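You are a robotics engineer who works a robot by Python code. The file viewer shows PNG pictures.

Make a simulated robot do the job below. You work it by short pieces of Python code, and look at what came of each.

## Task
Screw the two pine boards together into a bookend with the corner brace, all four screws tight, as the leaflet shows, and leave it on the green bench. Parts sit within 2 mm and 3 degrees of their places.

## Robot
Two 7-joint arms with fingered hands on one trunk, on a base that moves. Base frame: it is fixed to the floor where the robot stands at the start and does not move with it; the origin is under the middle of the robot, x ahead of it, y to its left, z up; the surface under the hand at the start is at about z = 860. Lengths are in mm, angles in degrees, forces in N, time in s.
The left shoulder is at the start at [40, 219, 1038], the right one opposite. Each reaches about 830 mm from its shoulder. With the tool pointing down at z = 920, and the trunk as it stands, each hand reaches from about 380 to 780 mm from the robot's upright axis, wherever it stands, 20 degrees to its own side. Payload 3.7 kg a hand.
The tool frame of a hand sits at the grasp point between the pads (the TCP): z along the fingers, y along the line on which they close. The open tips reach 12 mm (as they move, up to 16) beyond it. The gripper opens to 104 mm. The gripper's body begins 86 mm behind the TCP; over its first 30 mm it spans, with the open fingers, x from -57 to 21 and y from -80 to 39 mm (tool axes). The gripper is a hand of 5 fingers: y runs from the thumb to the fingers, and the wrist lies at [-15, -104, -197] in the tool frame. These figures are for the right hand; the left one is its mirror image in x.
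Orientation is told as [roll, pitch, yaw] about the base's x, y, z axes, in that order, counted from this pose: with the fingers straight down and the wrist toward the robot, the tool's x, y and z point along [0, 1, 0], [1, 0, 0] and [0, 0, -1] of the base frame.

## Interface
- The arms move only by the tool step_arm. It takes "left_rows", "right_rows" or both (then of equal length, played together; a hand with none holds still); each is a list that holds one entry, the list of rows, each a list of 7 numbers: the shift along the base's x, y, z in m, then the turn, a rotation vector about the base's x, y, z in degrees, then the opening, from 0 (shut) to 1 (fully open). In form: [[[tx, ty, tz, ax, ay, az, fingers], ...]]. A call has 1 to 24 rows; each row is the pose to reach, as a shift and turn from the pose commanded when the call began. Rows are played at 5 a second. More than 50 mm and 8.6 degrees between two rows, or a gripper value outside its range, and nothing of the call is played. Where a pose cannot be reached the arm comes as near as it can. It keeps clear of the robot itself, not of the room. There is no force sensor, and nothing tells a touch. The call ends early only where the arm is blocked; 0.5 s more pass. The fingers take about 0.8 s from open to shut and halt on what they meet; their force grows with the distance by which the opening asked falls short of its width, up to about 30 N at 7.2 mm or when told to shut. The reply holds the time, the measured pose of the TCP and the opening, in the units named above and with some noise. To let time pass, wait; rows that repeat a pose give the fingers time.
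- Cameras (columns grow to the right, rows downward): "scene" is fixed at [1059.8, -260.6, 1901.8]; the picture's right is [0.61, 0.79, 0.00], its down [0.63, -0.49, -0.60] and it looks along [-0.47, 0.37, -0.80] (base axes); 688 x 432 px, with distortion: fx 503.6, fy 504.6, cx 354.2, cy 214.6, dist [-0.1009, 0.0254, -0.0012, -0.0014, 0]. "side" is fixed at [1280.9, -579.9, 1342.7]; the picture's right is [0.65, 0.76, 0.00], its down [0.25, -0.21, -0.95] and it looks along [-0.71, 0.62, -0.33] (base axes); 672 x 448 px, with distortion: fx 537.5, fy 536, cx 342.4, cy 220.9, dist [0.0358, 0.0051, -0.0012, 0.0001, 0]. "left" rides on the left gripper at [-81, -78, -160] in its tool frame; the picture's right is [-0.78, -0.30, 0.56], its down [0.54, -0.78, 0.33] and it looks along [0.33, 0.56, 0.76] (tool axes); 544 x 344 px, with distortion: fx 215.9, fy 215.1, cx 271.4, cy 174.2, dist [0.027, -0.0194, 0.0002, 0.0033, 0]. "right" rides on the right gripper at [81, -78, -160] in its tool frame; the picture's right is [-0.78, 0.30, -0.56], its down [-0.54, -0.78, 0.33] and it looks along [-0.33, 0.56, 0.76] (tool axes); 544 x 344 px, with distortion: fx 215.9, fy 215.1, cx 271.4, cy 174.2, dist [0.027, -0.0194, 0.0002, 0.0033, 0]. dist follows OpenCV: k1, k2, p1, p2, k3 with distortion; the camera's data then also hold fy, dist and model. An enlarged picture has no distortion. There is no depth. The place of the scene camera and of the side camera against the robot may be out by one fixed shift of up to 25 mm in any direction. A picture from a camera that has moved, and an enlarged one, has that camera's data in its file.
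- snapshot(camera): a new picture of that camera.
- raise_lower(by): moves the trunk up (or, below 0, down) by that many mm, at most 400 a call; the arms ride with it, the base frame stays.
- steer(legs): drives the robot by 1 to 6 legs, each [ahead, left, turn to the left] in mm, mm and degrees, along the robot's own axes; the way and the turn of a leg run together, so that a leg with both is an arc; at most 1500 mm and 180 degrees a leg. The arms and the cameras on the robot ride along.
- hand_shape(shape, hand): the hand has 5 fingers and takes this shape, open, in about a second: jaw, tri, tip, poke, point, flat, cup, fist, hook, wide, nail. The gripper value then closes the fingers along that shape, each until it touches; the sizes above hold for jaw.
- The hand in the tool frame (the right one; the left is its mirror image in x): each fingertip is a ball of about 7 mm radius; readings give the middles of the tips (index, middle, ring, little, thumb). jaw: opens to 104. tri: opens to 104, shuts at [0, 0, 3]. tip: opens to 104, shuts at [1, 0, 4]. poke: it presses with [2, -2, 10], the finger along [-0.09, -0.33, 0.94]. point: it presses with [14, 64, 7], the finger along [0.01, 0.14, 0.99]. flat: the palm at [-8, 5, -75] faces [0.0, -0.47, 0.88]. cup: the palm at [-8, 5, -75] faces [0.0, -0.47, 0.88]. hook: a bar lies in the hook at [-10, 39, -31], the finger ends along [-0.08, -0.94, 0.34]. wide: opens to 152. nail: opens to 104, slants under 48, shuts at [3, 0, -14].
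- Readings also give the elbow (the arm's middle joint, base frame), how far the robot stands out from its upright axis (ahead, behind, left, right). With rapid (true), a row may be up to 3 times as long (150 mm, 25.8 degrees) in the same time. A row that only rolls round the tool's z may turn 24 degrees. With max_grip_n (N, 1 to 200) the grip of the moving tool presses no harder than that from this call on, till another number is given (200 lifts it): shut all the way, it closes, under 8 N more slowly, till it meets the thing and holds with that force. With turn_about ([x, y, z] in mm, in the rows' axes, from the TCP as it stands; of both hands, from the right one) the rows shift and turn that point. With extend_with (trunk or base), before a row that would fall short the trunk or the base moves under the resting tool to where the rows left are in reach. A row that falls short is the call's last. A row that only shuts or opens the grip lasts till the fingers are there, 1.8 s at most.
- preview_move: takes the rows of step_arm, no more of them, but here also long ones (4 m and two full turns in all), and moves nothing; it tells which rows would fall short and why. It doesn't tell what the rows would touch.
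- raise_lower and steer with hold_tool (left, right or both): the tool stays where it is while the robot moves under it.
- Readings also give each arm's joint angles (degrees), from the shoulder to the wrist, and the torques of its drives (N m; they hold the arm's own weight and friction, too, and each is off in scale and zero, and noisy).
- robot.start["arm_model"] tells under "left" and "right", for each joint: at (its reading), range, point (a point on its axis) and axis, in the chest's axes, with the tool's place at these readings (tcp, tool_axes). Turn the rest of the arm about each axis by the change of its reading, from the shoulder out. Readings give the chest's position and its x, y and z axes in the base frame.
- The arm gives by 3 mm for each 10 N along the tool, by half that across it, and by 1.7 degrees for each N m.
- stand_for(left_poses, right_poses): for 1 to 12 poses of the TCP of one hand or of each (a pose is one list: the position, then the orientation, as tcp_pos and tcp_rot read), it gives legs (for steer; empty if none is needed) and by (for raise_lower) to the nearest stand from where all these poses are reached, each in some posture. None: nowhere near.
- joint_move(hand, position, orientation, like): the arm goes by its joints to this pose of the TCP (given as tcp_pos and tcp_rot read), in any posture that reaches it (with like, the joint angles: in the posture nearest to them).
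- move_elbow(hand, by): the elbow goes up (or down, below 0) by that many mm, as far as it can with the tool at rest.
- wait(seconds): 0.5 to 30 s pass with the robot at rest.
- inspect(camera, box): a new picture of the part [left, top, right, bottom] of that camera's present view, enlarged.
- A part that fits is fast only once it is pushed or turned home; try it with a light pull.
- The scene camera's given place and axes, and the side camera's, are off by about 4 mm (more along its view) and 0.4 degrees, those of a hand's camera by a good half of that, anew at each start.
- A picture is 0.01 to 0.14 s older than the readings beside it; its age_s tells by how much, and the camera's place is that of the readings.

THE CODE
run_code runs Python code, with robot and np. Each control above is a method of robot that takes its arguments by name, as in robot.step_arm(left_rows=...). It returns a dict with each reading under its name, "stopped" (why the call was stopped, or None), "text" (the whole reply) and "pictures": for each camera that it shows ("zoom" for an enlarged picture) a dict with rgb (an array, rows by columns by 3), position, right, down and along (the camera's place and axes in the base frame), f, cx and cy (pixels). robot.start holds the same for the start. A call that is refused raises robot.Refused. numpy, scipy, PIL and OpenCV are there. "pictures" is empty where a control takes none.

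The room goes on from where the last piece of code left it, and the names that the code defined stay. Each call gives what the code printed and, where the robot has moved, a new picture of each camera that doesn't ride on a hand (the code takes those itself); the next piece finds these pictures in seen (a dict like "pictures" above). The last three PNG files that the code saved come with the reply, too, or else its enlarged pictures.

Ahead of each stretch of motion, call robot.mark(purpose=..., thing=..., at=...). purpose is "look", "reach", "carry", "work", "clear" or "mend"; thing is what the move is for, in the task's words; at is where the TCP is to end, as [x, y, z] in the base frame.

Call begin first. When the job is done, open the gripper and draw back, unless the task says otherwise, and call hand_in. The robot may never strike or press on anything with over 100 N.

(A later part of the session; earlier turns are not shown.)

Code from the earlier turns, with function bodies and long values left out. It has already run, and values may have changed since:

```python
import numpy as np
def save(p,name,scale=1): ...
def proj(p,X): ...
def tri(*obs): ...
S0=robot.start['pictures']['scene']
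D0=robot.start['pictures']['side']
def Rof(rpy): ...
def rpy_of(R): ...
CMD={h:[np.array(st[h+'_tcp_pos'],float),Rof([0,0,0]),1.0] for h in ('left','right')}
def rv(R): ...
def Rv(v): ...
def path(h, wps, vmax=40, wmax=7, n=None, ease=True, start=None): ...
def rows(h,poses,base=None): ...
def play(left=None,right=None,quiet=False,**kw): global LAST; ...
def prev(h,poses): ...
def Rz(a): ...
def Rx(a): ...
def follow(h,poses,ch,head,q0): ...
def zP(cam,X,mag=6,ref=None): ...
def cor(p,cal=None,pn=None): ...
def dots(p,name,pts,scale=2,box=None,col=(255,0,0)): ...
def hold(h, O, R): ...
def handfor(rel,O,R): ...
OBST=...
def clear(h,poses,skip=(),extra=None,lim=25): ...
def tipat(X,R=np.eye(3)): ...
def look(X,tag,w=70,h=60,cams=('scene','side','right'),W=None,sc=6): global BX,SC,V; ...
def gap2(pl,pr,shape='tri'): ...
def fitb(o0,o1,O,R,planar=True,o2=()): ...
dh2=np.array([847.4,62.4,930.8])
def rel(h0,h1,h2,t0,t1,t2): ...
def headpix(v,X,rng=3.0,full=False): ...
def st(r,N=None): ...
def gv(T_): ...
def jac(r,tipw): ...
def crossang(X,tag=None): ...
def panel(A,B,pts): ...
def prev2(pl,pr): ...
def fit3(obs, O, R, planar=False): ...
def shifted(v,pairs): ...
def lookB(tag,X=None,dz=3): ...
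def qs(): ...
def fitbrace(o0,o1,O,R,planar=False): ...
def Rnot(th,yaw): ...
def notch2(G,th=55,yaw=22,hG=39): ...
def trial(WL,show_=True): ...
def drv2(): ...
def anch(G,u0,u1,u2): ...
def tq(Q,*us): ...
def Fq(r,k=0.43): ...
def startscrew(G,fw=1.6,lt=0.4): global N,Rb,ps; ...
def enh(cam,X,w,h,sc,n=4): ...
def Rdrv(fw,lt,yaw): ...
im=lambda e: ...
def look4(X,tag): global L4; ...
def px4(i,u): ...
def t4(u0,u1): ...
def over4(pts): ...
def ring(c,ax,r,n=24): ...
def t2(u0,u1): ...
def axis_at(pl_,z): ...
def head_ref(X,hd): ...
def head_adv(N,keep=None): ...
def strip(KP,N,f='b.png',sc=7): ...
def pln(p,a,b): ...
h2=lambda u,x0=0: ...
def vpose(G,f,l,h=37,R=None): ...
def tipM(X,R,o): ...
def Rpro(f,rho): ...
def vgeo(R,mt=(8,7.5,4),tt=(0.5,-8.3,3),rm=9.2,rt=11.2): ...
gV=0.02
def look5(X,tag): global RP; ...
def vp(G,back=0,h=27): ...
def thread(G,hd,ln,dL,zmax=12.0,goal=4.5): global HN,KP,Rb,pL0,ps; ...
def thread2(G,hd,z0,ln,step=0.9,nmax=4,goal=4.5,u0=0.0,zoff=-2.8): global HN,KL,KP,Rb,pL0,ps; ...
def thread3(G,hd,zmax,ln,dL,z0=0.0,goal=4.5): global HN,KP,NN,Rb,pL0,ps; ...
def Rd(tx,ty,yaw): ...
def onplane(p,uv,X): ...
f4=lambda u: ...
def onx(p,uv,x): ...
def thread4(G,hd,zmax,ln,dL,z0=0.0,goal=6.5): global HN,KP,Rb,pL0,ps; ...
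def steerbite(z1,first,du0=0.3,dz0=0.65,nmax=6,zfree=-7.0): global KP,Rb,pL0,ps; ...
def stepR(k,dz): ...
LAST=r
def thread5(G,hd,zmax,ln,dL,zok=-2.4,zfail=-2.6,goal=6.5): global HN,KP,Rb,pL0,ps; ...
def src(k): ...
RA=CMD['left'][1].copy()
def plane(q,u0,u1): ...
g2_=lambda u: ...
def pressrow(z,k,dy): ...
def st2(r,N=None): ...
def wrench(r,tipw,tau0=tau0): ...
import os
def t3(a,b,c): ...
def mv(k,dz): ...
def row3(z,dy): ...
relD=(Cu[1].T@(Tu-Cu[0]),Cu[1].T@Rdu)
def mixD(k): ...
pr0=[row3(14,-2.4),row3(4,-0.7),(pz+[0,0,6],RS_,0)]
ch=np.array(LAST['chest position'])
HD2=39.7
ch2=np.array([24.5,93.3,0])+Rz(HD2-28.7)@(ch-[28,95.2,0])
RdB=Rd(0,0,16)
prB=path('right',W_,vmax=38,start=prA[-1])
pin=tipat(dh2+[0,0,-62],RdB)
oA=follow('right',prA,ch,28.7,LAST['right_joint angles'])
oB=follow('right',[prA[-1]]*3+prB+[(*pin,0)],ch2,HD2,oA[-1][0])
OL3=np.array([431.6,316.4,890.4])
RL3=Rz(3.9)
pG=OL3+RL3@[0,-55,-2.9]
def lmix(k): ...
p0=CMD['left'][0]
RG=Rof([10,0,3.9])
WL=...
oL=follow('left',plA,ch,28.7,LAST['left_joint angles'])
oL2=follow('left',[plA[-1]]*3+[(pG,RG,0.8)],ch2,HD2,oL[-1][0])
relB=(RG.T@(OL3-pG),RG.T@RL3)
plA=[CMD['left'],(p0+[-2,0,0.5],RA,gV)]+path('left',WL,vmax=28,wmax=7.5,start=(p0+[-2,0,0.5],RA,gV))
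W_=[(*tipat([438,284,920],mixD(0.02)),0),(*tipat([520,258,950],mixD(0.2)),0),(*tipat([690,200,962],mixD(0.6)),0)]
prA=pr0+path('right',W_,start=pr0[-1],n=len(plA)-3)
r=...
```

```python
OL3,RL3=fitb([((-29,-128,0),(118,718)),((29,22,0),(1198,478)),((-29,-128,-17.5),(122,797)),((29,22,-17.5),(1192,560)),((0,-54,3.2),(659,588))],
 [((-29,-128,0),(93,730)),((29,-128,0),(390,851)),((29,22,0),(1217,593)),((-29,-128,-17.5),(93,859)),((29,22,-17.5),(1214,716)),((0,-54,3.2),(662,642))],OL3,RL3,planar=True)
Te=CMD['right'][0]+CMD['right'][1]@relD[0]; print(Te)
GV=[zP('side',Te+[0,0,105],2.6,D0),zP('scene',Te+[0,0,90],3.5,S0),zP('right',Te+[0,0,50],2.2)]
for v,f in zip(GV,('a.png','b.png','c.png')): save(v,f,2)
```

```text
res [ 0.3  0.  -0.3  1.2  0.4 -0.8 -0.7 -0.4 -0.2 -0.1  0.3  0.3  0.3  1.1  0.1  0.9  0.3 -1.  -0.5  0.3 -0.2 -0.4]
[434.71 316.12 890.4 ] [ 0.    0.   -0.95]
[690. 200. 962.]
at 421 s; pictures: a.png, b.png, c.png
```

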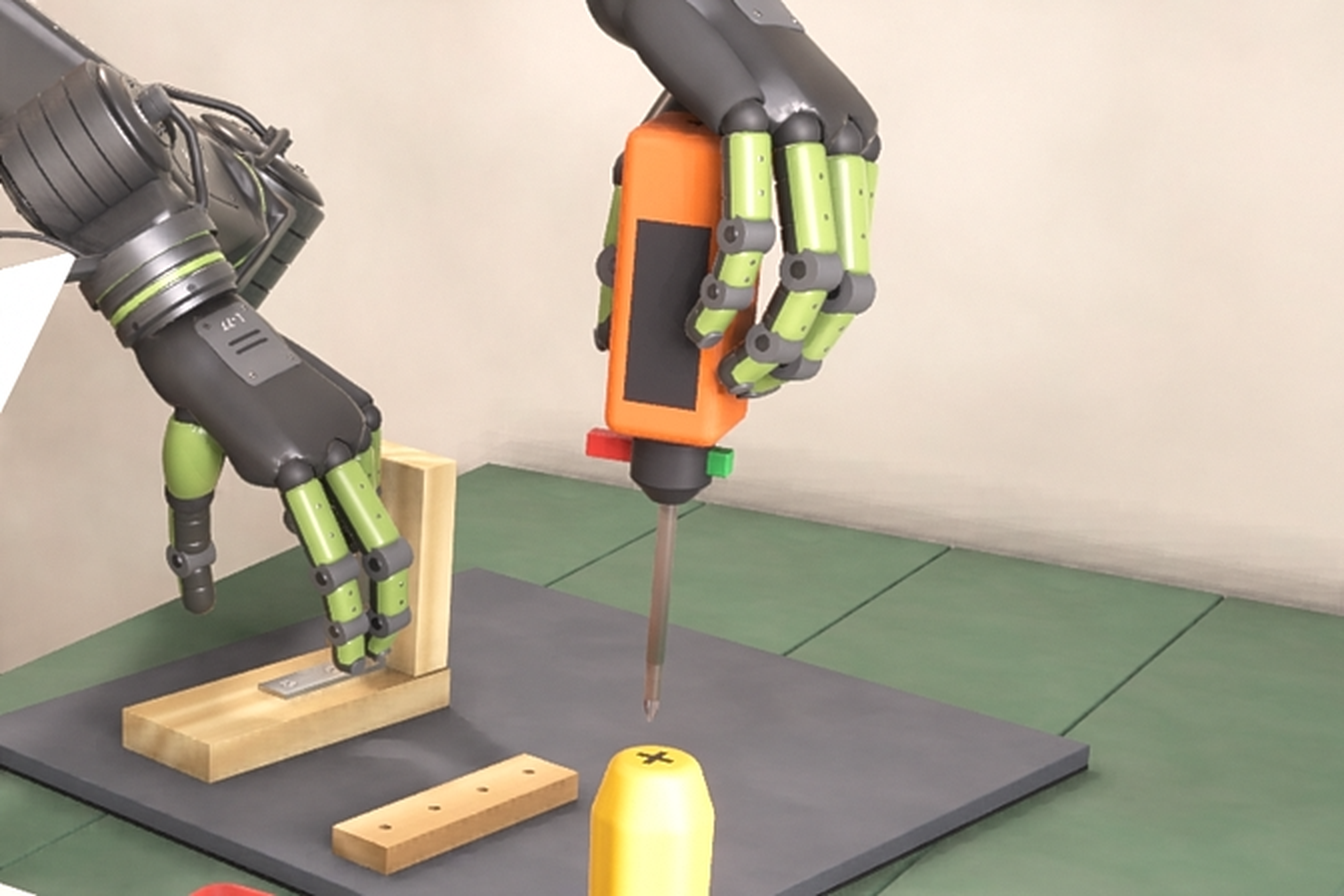

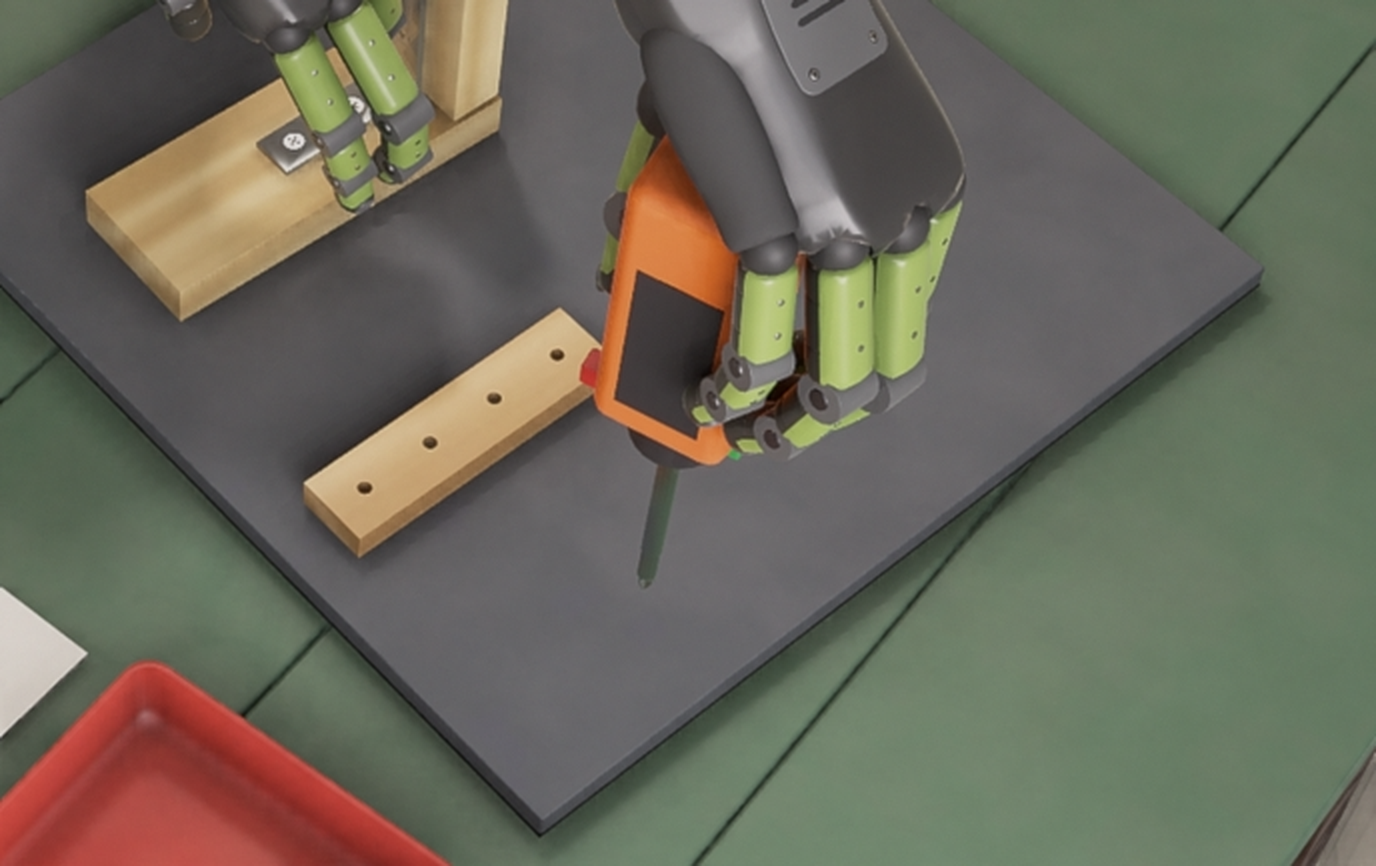

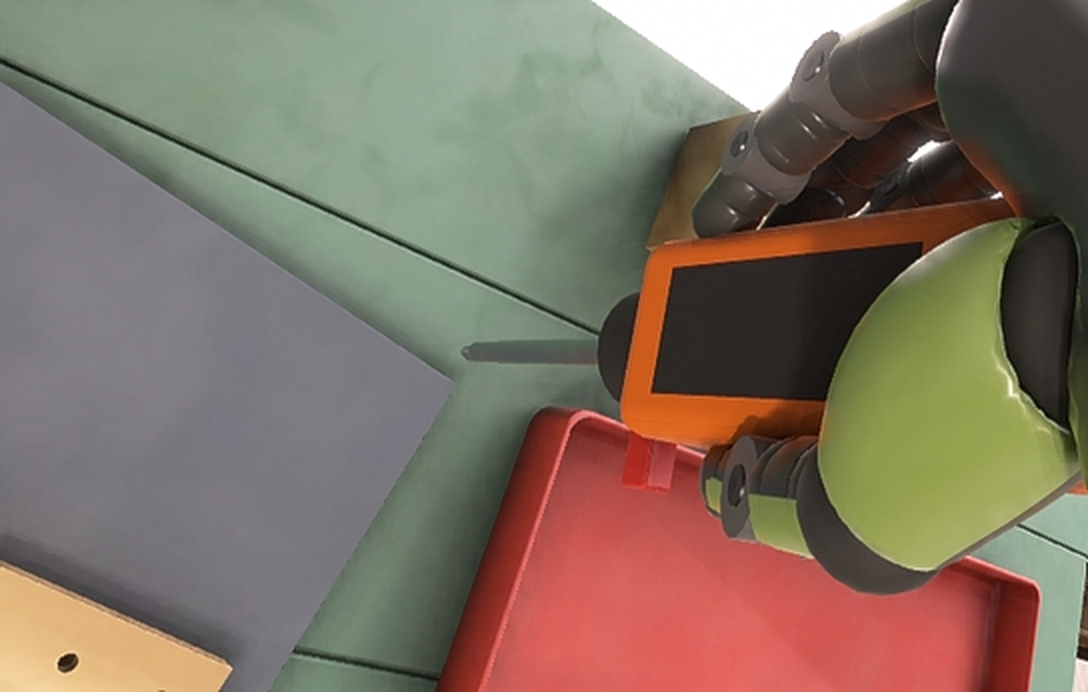

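```python
A,B,C=[cor(v) for v in GV]
Tt_,e=tri((A,g2_((650,720))),(B,g2_((645,587))),(C,g2_((462,352)))); print(Tt_,e)
PL=[pln(GV[0],g2_((667,510)),g2_((650,715))),pln(GV[2],g2_((595,351)),g2_((465,352))),pln(GV[1],g2_((667,472)),g2_((645,585)))]
a,b=axis_at(PL,Tt_[2]),axis_at(PL,Tt_[2]+80); print(np.round(a,1),np.round(np.degrees((b-a)[:2]/80),1))
c_,yD=panel(A,B,[('TL',(637,221),(639,270)),('BL',(623,401),(614,401)),('BR',(695,410),(696,439))]); print(c_,yD,np.degrees((c_-Tt_)[:2]/(c_-Tt_)[2]))
# table height from plank gaps meeting the mat's edge and far edge
print(tri((A,g2_((1088,745))),(B,g2_((1263,269)))),tri((A,g2_((1087,768))),(B,g2_((1259,286)))),tri((A,g2_((1062,734))),(B,g2_((1222,229)))))
print(tri((B,g2_((540,820))),(C,g2_((455,381)))), tri((B,g2_((326,629))),(C,g2_((294,650)))))
```

```text
[687.06 199.97 962.92] [0.5, 0.3, 0.3]
[689.1 197.  962.9] [ 3.7 -3.6]
TL (array([ 689.98,  170.95, 1152.29]), [0.4, 0.4])
BL (array([ 687.93,  171.5 , 1089.03]), [0.1, 0.1])
BR (array([ 711.61,  181.07, 1088.77]), [0.1, 0.1])
[ 691.92  196.14 1088.9 ] 21.57961109238773 [ 2.21 -1.74]
(array([687.4 , 516.41, 872.75]), [0.1, 0.1]) (array([687.5 , 517.99, 861.25]), [0.2, 0.2]) (array([667.61, 521.37, 871.34]), [3.3, 3.3])
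(array([696.62, 158.49, 870.8 ]), [1.3, 1.3]) (array([591.46, 151.59, 862.6 ]), [0.2, 0.2])
at 421 s; pictures: none, as the robot has not moved
```

```python
pm=np.array(LAST['right_tcp_pos'])
relD=hold('right',np.array([687.1,200.0,962.9]),Rd(2.4,-1.9,21.6)); print(relD[0])
for tx,ty,yw in ((0,0,12),(0,0,22),(-1,-0.5,22),(-2,-0.7,22),(0,0,30)):
    R_=Rd(tx,ty,yw); ps_=[(*tipat(dh2+[-45,42,26],R_),0),(*tipat(dh2+[0,0,10],R_),0),(*tipat(dh2+[0,0,-62],R_),0)]
    r=robot.preview_move(right_rows=[rows('right',ps_)]); o=follow('right',[CMD['right']]+ps_,ch,28.7,LAST['right_joint angles'])
    print((tx,ty,yw),r['text'].split('\n')[0][:120],[np.round(x[0][3]) for x in o],np.round(o[-2][0]))
```

```text
[ 14.6    5.03 136.12]
(0, 0, 12) right hand would fall short: row 2, 3 (row 2: the arm is stretched; short by 32.0 mm and 0.0 degrees; no clear posture r [np.float64(62.0), np.float64(26.0), np.float64(8.0), np.float64(8.0)] [  96.   14. -105.    8. -102.   66. -153.]
(0, 0, 22) right hand would fall short: row 2 (row 2: the arm is stretched; short by 6.0 mm and 0.0 degrees; another posture of the [np.float64(62.0), np.float64(38.0), np.float64(8.0), np.float64(8.0)] [  96.   16. -104.    8.  -98.   64. -164.]
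(-1, -0.5, 22) every row is in reach [np.float64(62.0), np.float64(42.0), np.float64(14.0), np.float64(18.0)] [  97.   18. -105.   14.  -99.   64. -160.]
(-2, -0.7, 22) every row is in reach [np.float64(62.0), np.float64(46.0), np.float64(25.0), np.float64(27.0)] [  98.   23. -106.   25. -101.   64. -154.]
(0, 0, 30) every row is in reach [np.float64(62.0), np.float64(43.0), np.float64(17.0), np.float64(21.0)] [  97.   21. -103.   17.  -97.   63. -169.]
at 421 s; pictures: scene, side
```

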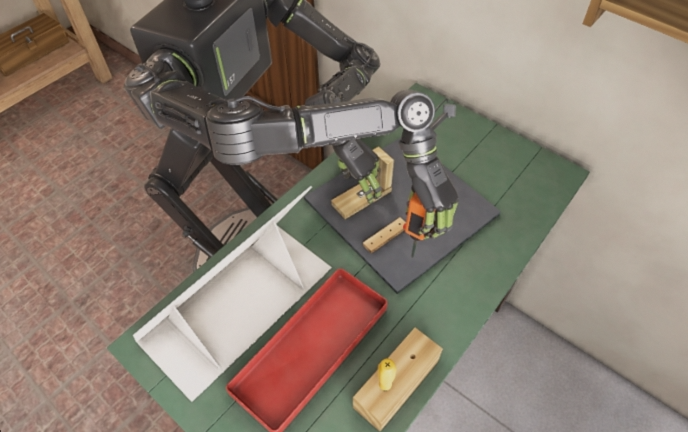

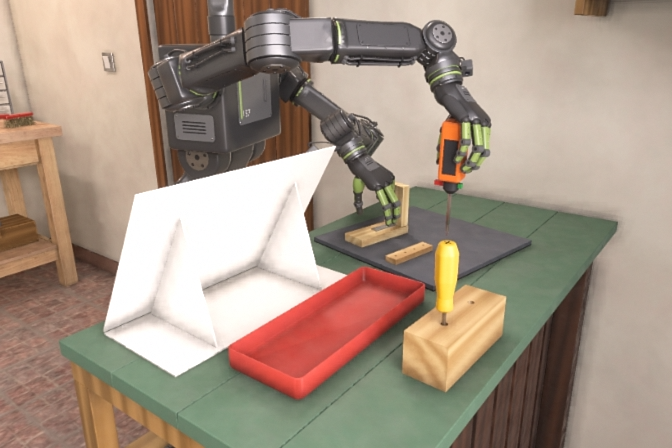

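```python
RdB=Rd(-1.6,-0.6,21.5); R0d=Rd(2.4,-1.9,21.6)
def mixD(k): return Rv(rv(RdB@R0d.T)*k)@R0d
prB=path('right',[(*tipat(dh2+[-50,45,27],mixD(0.85)),0),(*tipat(dh2+[0,0,11],RdB),0)],vmax=38); print(len(prB))
clear('right',prB,extra=drv2()[1:],lim=50); r=prev('right',prB)
if 'every row is in reach' in r['text']:
    robot.mark(purpose='carry',thing='cordless screwdriver, back into its block',at=[float(v) for v in tipat(dh2+[0,0,-62],RdB)[0]])
    r=play(right=prB)
    look(dh2+[0,0,8],'blk2',w=70,h=70)
```

```text
7
clearance right {'block': (-2.2, 6, [17.21403272172965, 5.798080319580911, 147.80192763619718]), 'yellow': (44.2, 6, [-13.330060654540768, -3.127747728126292, 11.466356513014375])}
every row is in reach
right fingertips at the last pose, as now bent (base frame): [[863.0, 85.0, 1075.0], [870.0, 69.0, 1078.0], [875.0, 53.0, 1084.0], [868.0, 41.0, 1100.0], [818.0, 61.0, 1083.0]]
t 423.4 stopped None
right [ 845.3   77.9 1081.4] [-11.9, 1.9, 4.2] w 29.3 err [-0.82  1.19  3.37] [ 0.25 -0.1   0.05] 
   q [99.6, 25.3, -106.1, 29.4, -102.3, 65.7, -151.2] tq [22.45, -0.89, 2.61, -1.13, -0.81, -0.62, -0.01] elb [477.6, -40.8, 1269.9]
at 423 s; pictures: scene, side, a.png, b.png, c.png
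```

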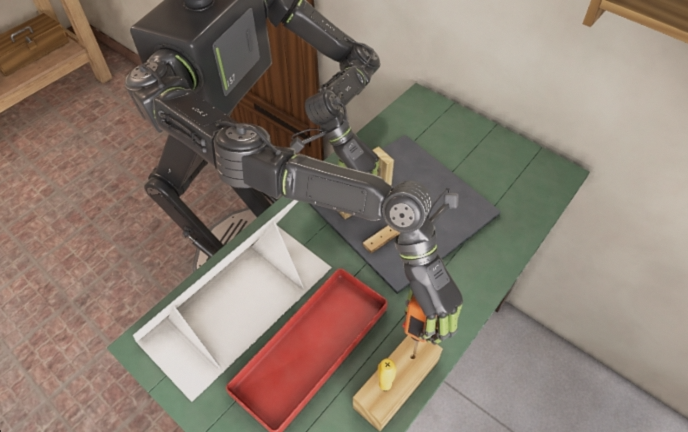

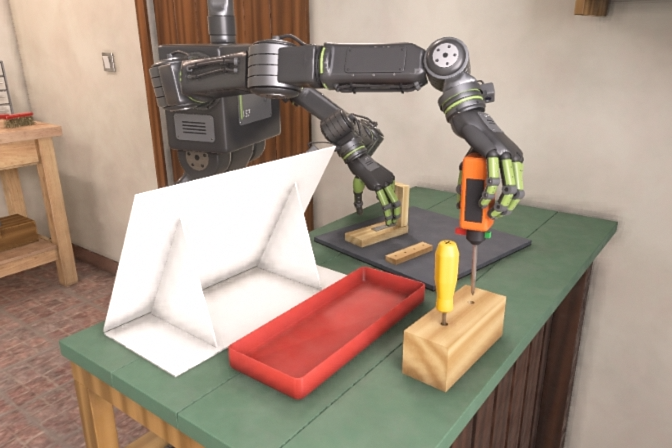

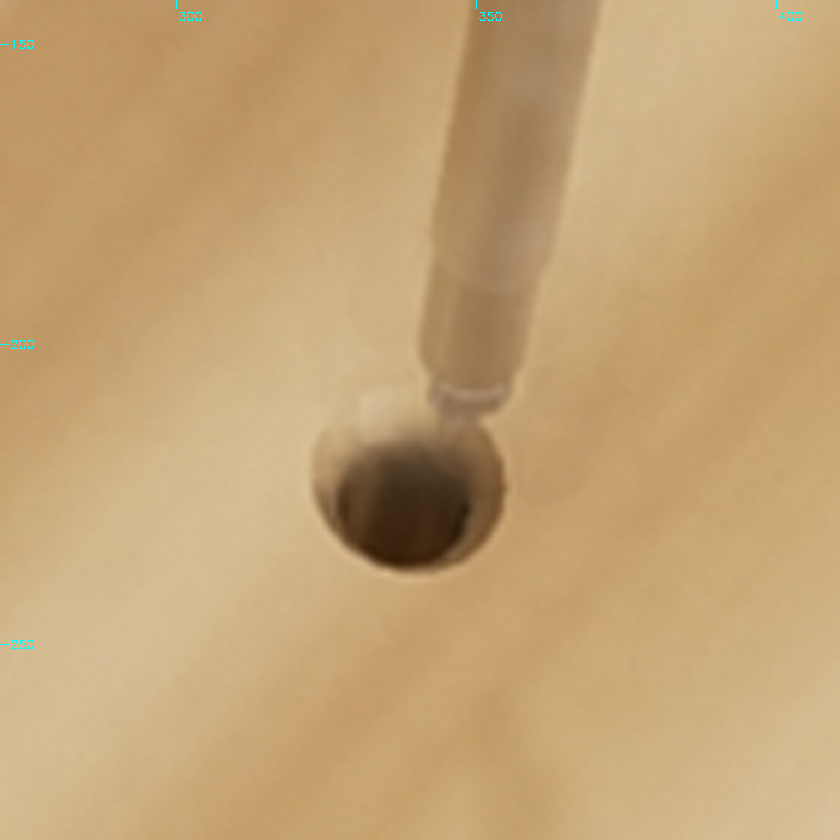

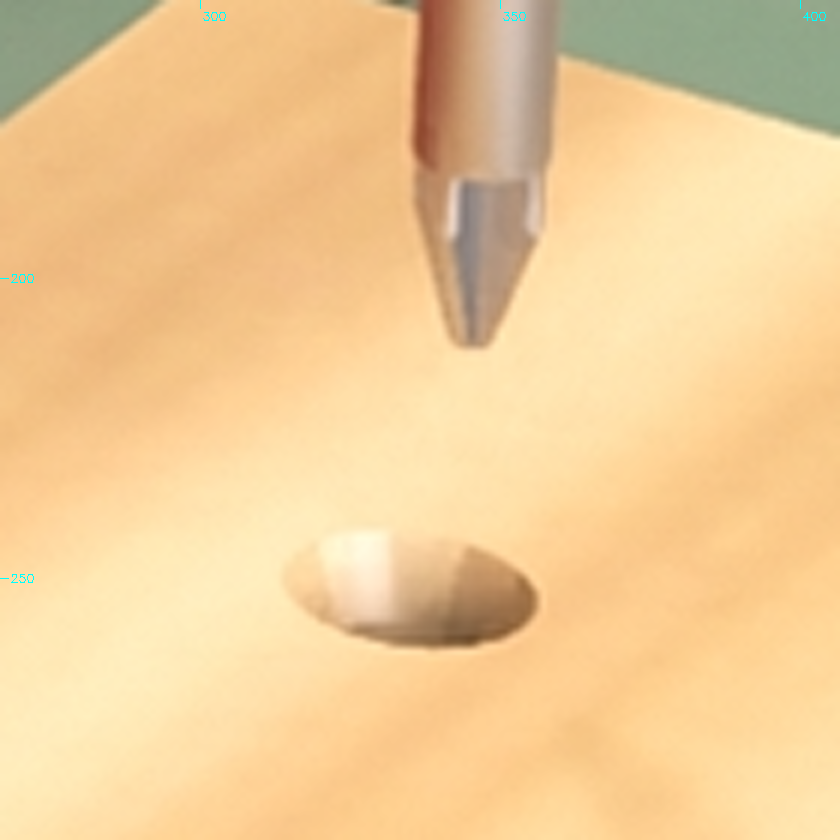

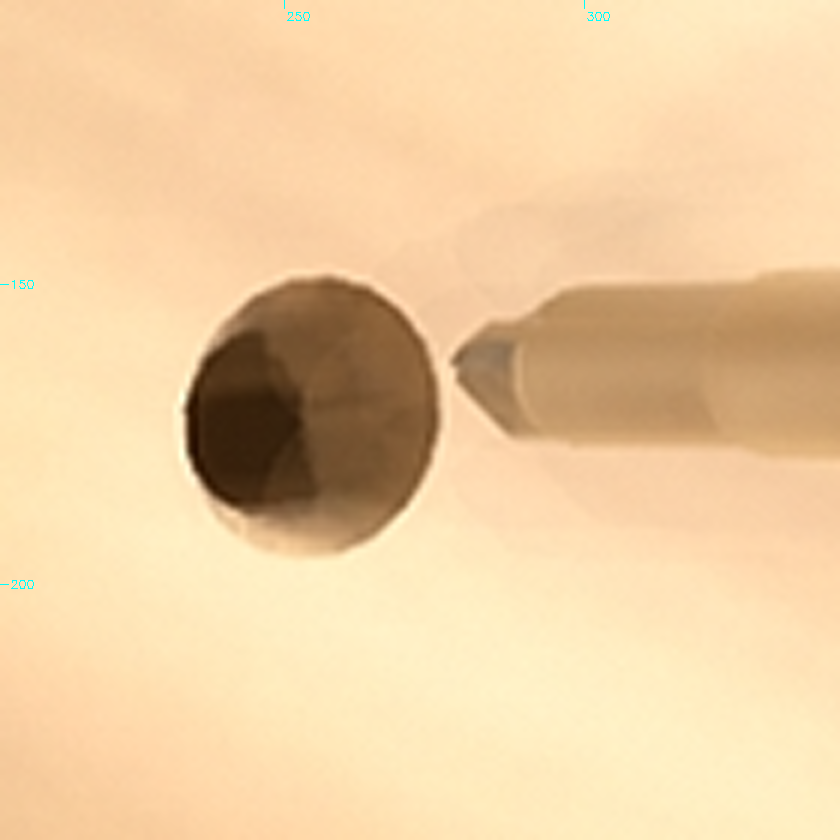

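```python
H_,T_=rel((409,476),(410,587),(313,415),(463,412),(471,346),(472,366))
print(t2((409,476),(410,587)),t2((463,412),(471,346)))
```

```text
head [847.38  62.78 930.57] [0.3, 0.2, 0.4] tip [849.04  63.43 942.71] [0.3, 0.1, 0.2] d [ 1.66  0.65 12.14]
(array([847.34,  62.45, 930.81]), [0.0, 0.0]) (array([849.13,  63.11, 943.01]), [0.1, 0.1])
at 423 s; pictures: none, as the robot has not moved
```

```python
relD=hold('right',dh2+[1.7,0.65,12.15],RdB)
def ins(z):
    k=np.clip(-z/40,0,1); return (*tipat(dh2+[0,0,z],Rd(-1.6+0.8*k,-0.6+0.3*k,21.5)),0)
pr=[ins(z) for z in (7,0,-8,-20,-34,-47,-56,-60.5)]
r=prev('right',pr)
if 'every row is in reach' in r['text']:
    q1a=LAST['right_joint torques']
    r=play(right=pr); print(q1a)
    a=zP('side',dh2+[0,0,100],2,D0); dots(a,'a.png',proj(cor(a),np.array([dh2+[0,0,z] for z in (0,20,156.8)])),scale=2)
    b=zP('right',dh2+[0,0,90],1.5); save(b,'b.png',2)
    os.remove('c.png')
```

```text
every row is in reach
right fingertips at the last pose, as now bent (base frame): [[863.0, 85.0, 1002.0], [870.0, 69.0, 1005.0], [875.0, 53.0, 1011.0], [868.0, 41.0, 1028.0], [818.0, 61.0, 1010.0]]
t 426.1 stopped None
right [ 845.2   76.2 1007.4] [-12.2, 2.8, 4.3] w 29.3 err [-1.11 -0.57  2.06] [ 0.19 -0.02  0.16] 
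   q [92.7, 25.3, -106.7, 28.9, -103.2, 59.9, -148.5] tq [22.07, 0.61, 1.79, -1.57, -0.95, -0.13, -0.14] elb [483.0, -37.0, 1233.7]
[22.45, -0.89, 2.61, -1.13, -0.81, -0.62, -0.01]
at 426 s; pictures: scene, side, a.png, b.png
```

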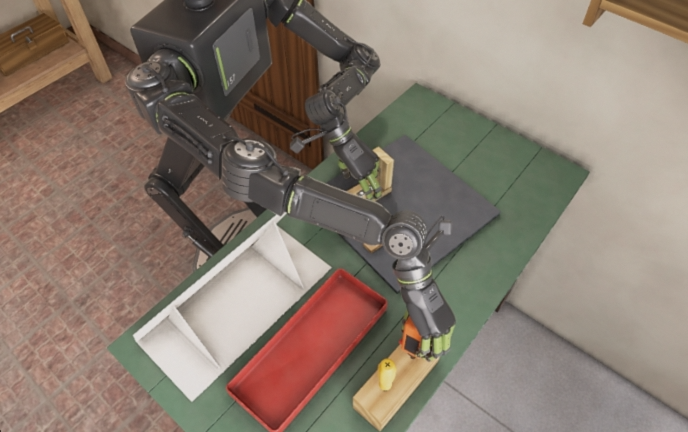

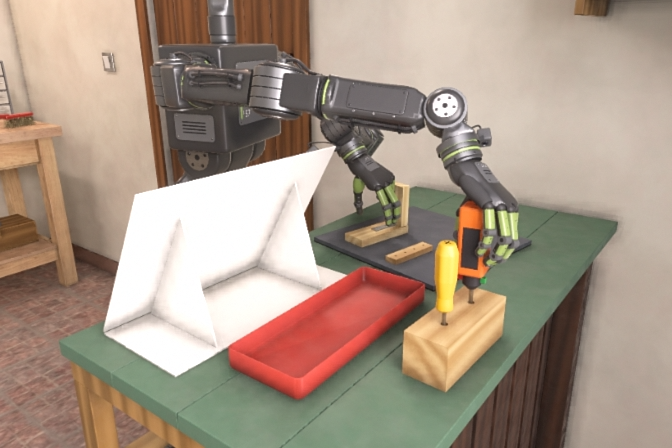

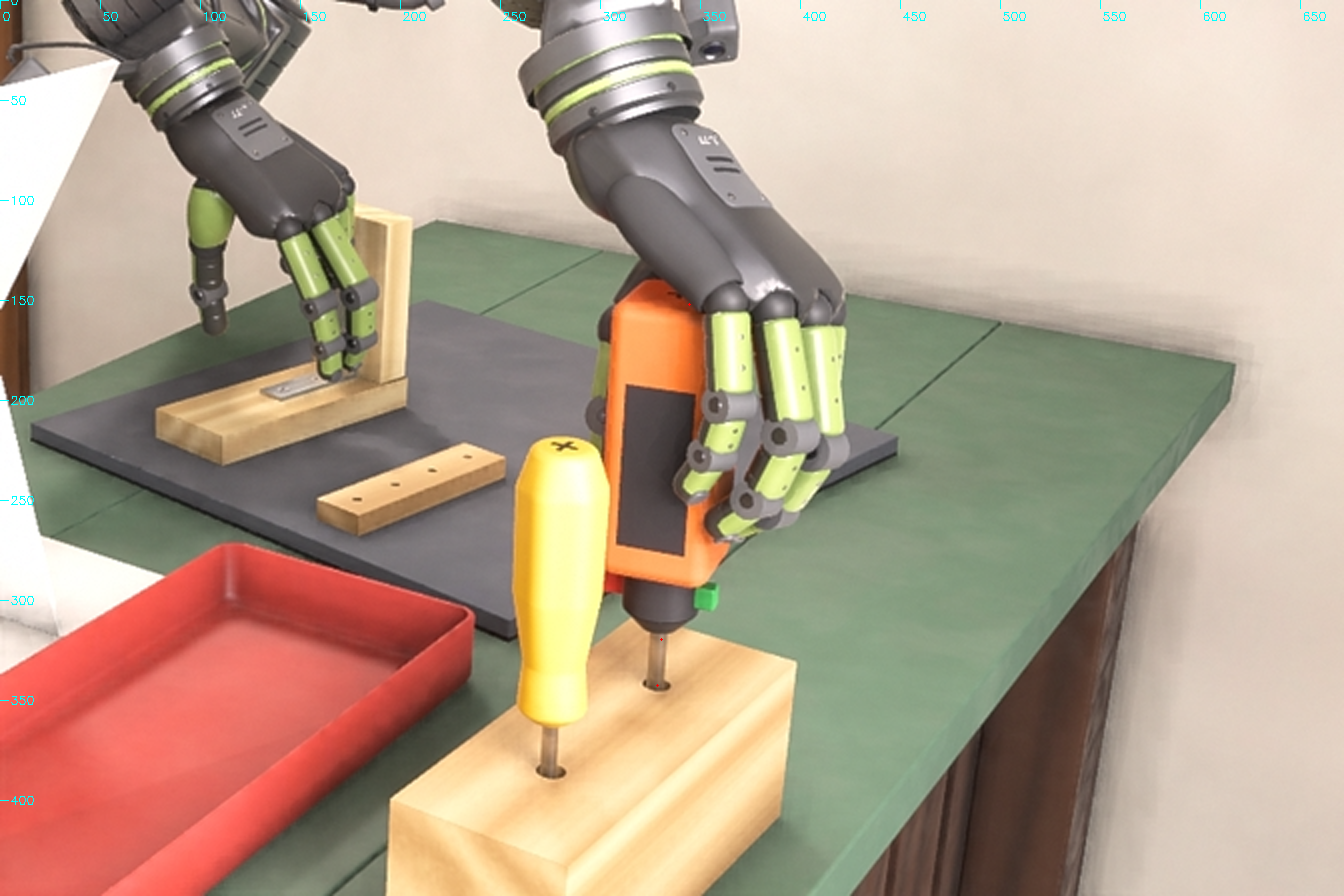

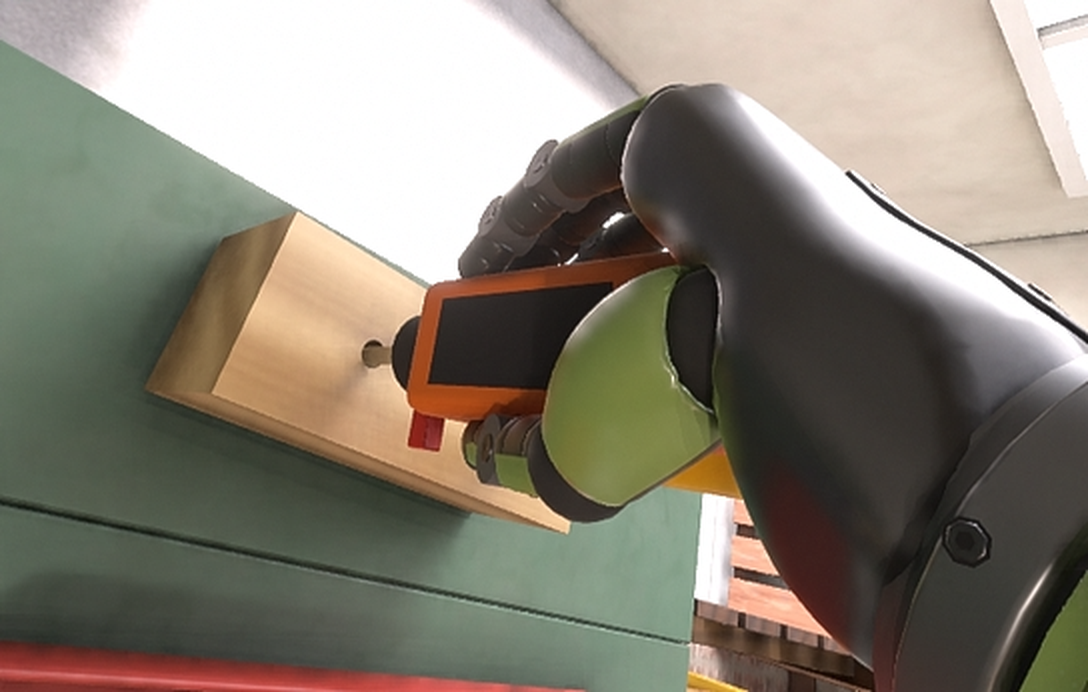

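```python
pc,Rc_,_=CMD['right']
pr=[(pc,Rc_,0.5),(pc+[0,0,1],Rc_,0.76)]
pr+=path('right',[(pc+[-2,0,45],Rc_,0.82),(pc+[-8,2,103],Rc_,0.82),(pc+[-50,15,128],Rc_,0.82),(pc+[-140,35,135],Rc_,0.82)],start=pr[-1],vmax=36); print(len(pr))
OBST['driver']=(dh2.copy(),Rz(21.5),np.array([-21.5,-21.5,45]),np.array([21.5,21.5,159]))
clear('right',pr[3:],lim=60); clear('right',pr[6:],lim=60); gap2([CMD['left']],pr); r=prev('right',pr)
o=follow('right',pr,ch,28.7,LAST['right_joint angles']); print([np.round(x[0][3]) for x in o],np.round(o[-1][2]))
```

```text
11
clearance right {'yellow': (44.1, 0, [-43.0, 49.41750581375425, -11.0]), 'driver': (11.2, 1, [-28.0, 49.64, 4.0])}
clearance right {'driver': (25.1, 0, [6.0, 49.64, 4.0])}
gap (np.float64(249.7), 10, (np.int64(11), np.int64(25)))
every row is in reach
right fingertips at the last pose, as now bent (base frame): [[723.0, 120.0, 1137.0], [730.0, 104.0, 1140.0], [735.0, 88.0, 1146.0], [729.0, 76.0, 1163.0], [678.0, 96.0, 1145.0]]
[np.float64(18.0), np.float64(18.0), np.float64(19.0), np.float64(21.0), np.float64(20.0), np.float64(22.0), np.float64(40.0), np.float64(54.0), np.float64(64.0), np.float64(73.0), np.float64(77.0)] [ 466. -123. 1324.]
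at 426 s; pictures: scene, side
```

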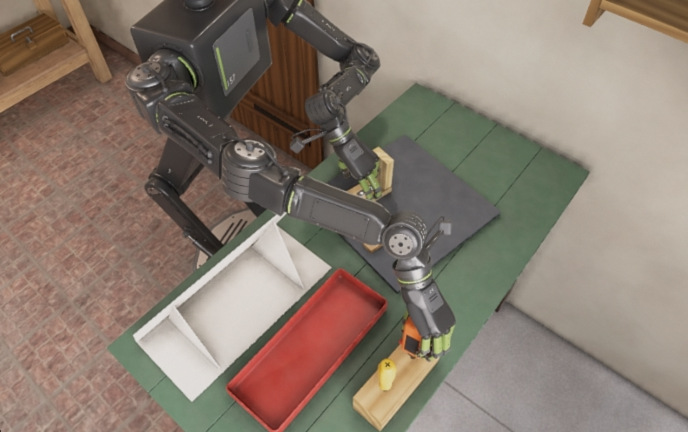

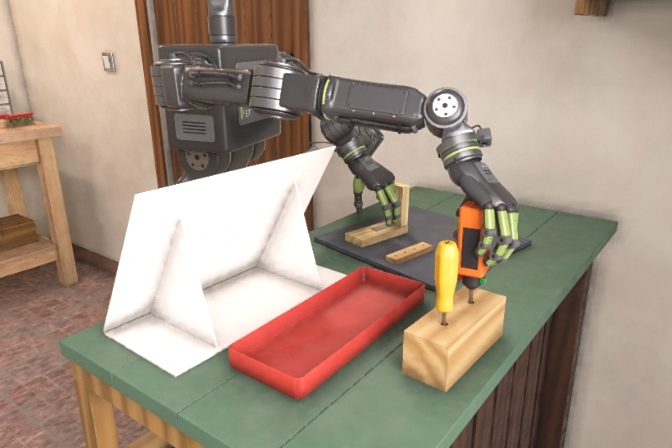

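```python
robot.mark(purpose='clear',thing='cordless screwdriver, standing in its block',at=[float(v) for v in pr[-1][0]])
r=play(right=pr)
a=zP('side',dh2+[0,0,100],2,D0); dots(a,'a.png',proj(cor(a),np.array([dh2+[0,0,z] for z in (0,20,156.8)])),scale=2)
b=zP('scene',dh2+[0,0,90],3.5,S0); save(b,'b.png',2)
```

```text
t 430.5 stopped None
right [ 705.5  113.  1143.4] [-12.2, 2.9, 4.2] w 81.6 err [-0.81  1.23  3.06] [0.18 0.08 0.06] 
   q [116.1, 38.7, -110.5, 78.1, -104.9, 83.1, -122.1] tq [16.19, -3.07, 5.53, -1.7, -0.72, -0.17, -0.01] elb [461.6, -127.0, 1332.0]
at 430 s; pictures: scene, side, a.png, b.png
```

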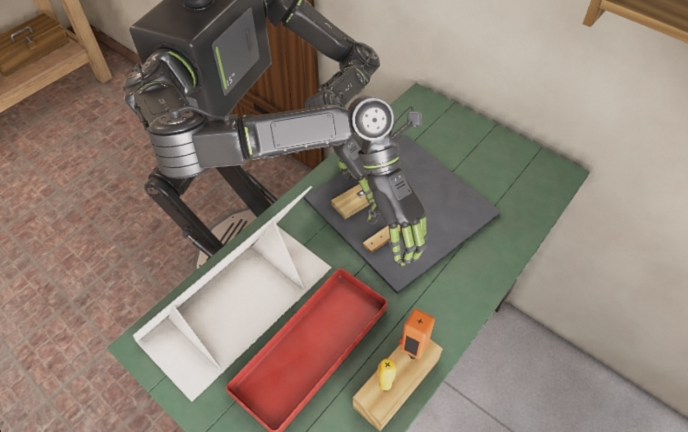

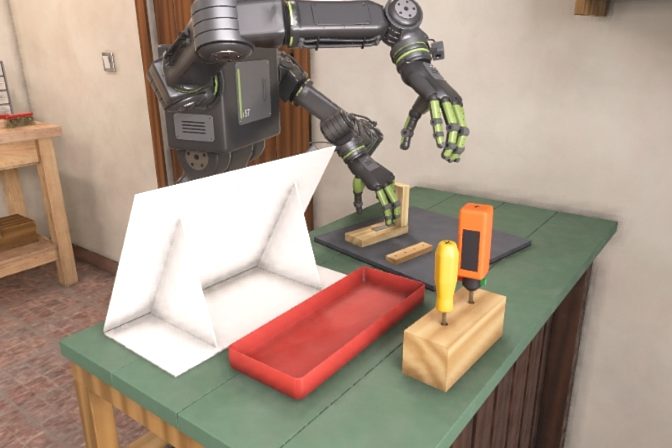

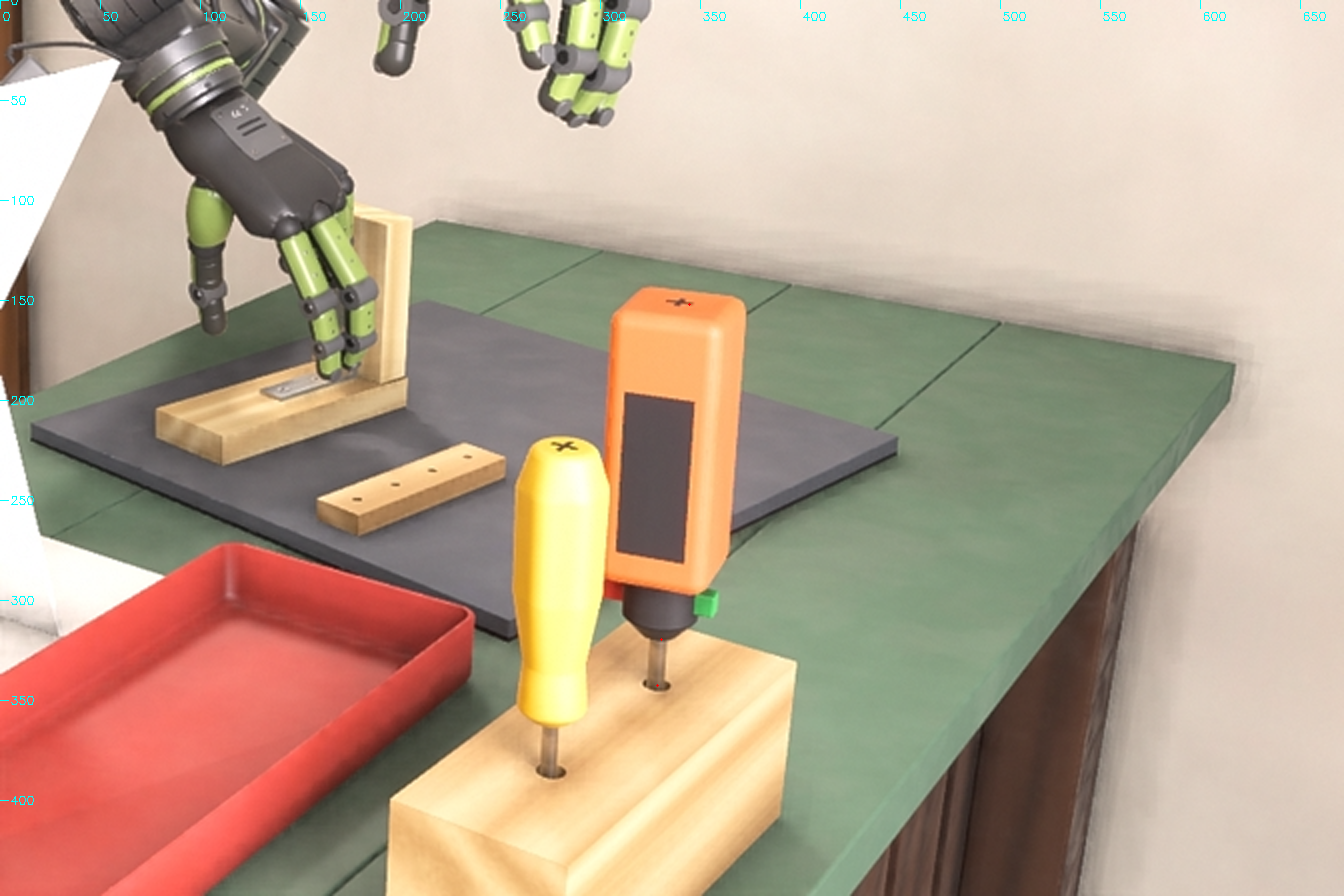

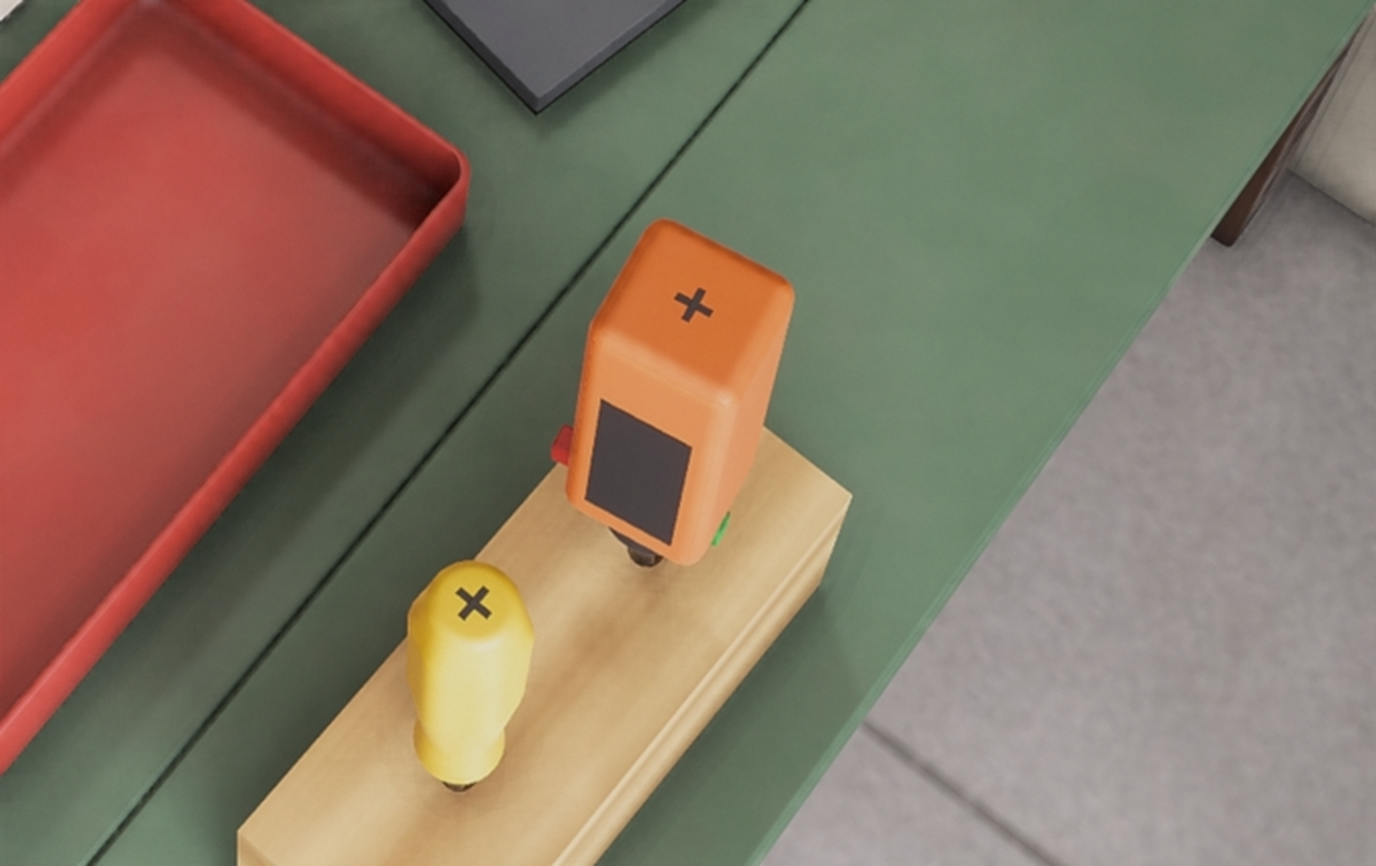

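```python
M={}
M['L1']=zP('left',OL3+[0,-48,3],5.5); M['L2']=zP('left',OL3+[0,-70,0],2.6); M['S1']=zP('side',OL3+[0,0,45],6,D0)
for k,f in (('L1','a.png'),('L2','b.png'),('S1','c.png')): save(M[k],f,2)
print(M['L1']['position'])
```

```text
[ 362.6  143.8 1070. ]
at 430 s; pictures: a.png, b.png, c.png
```

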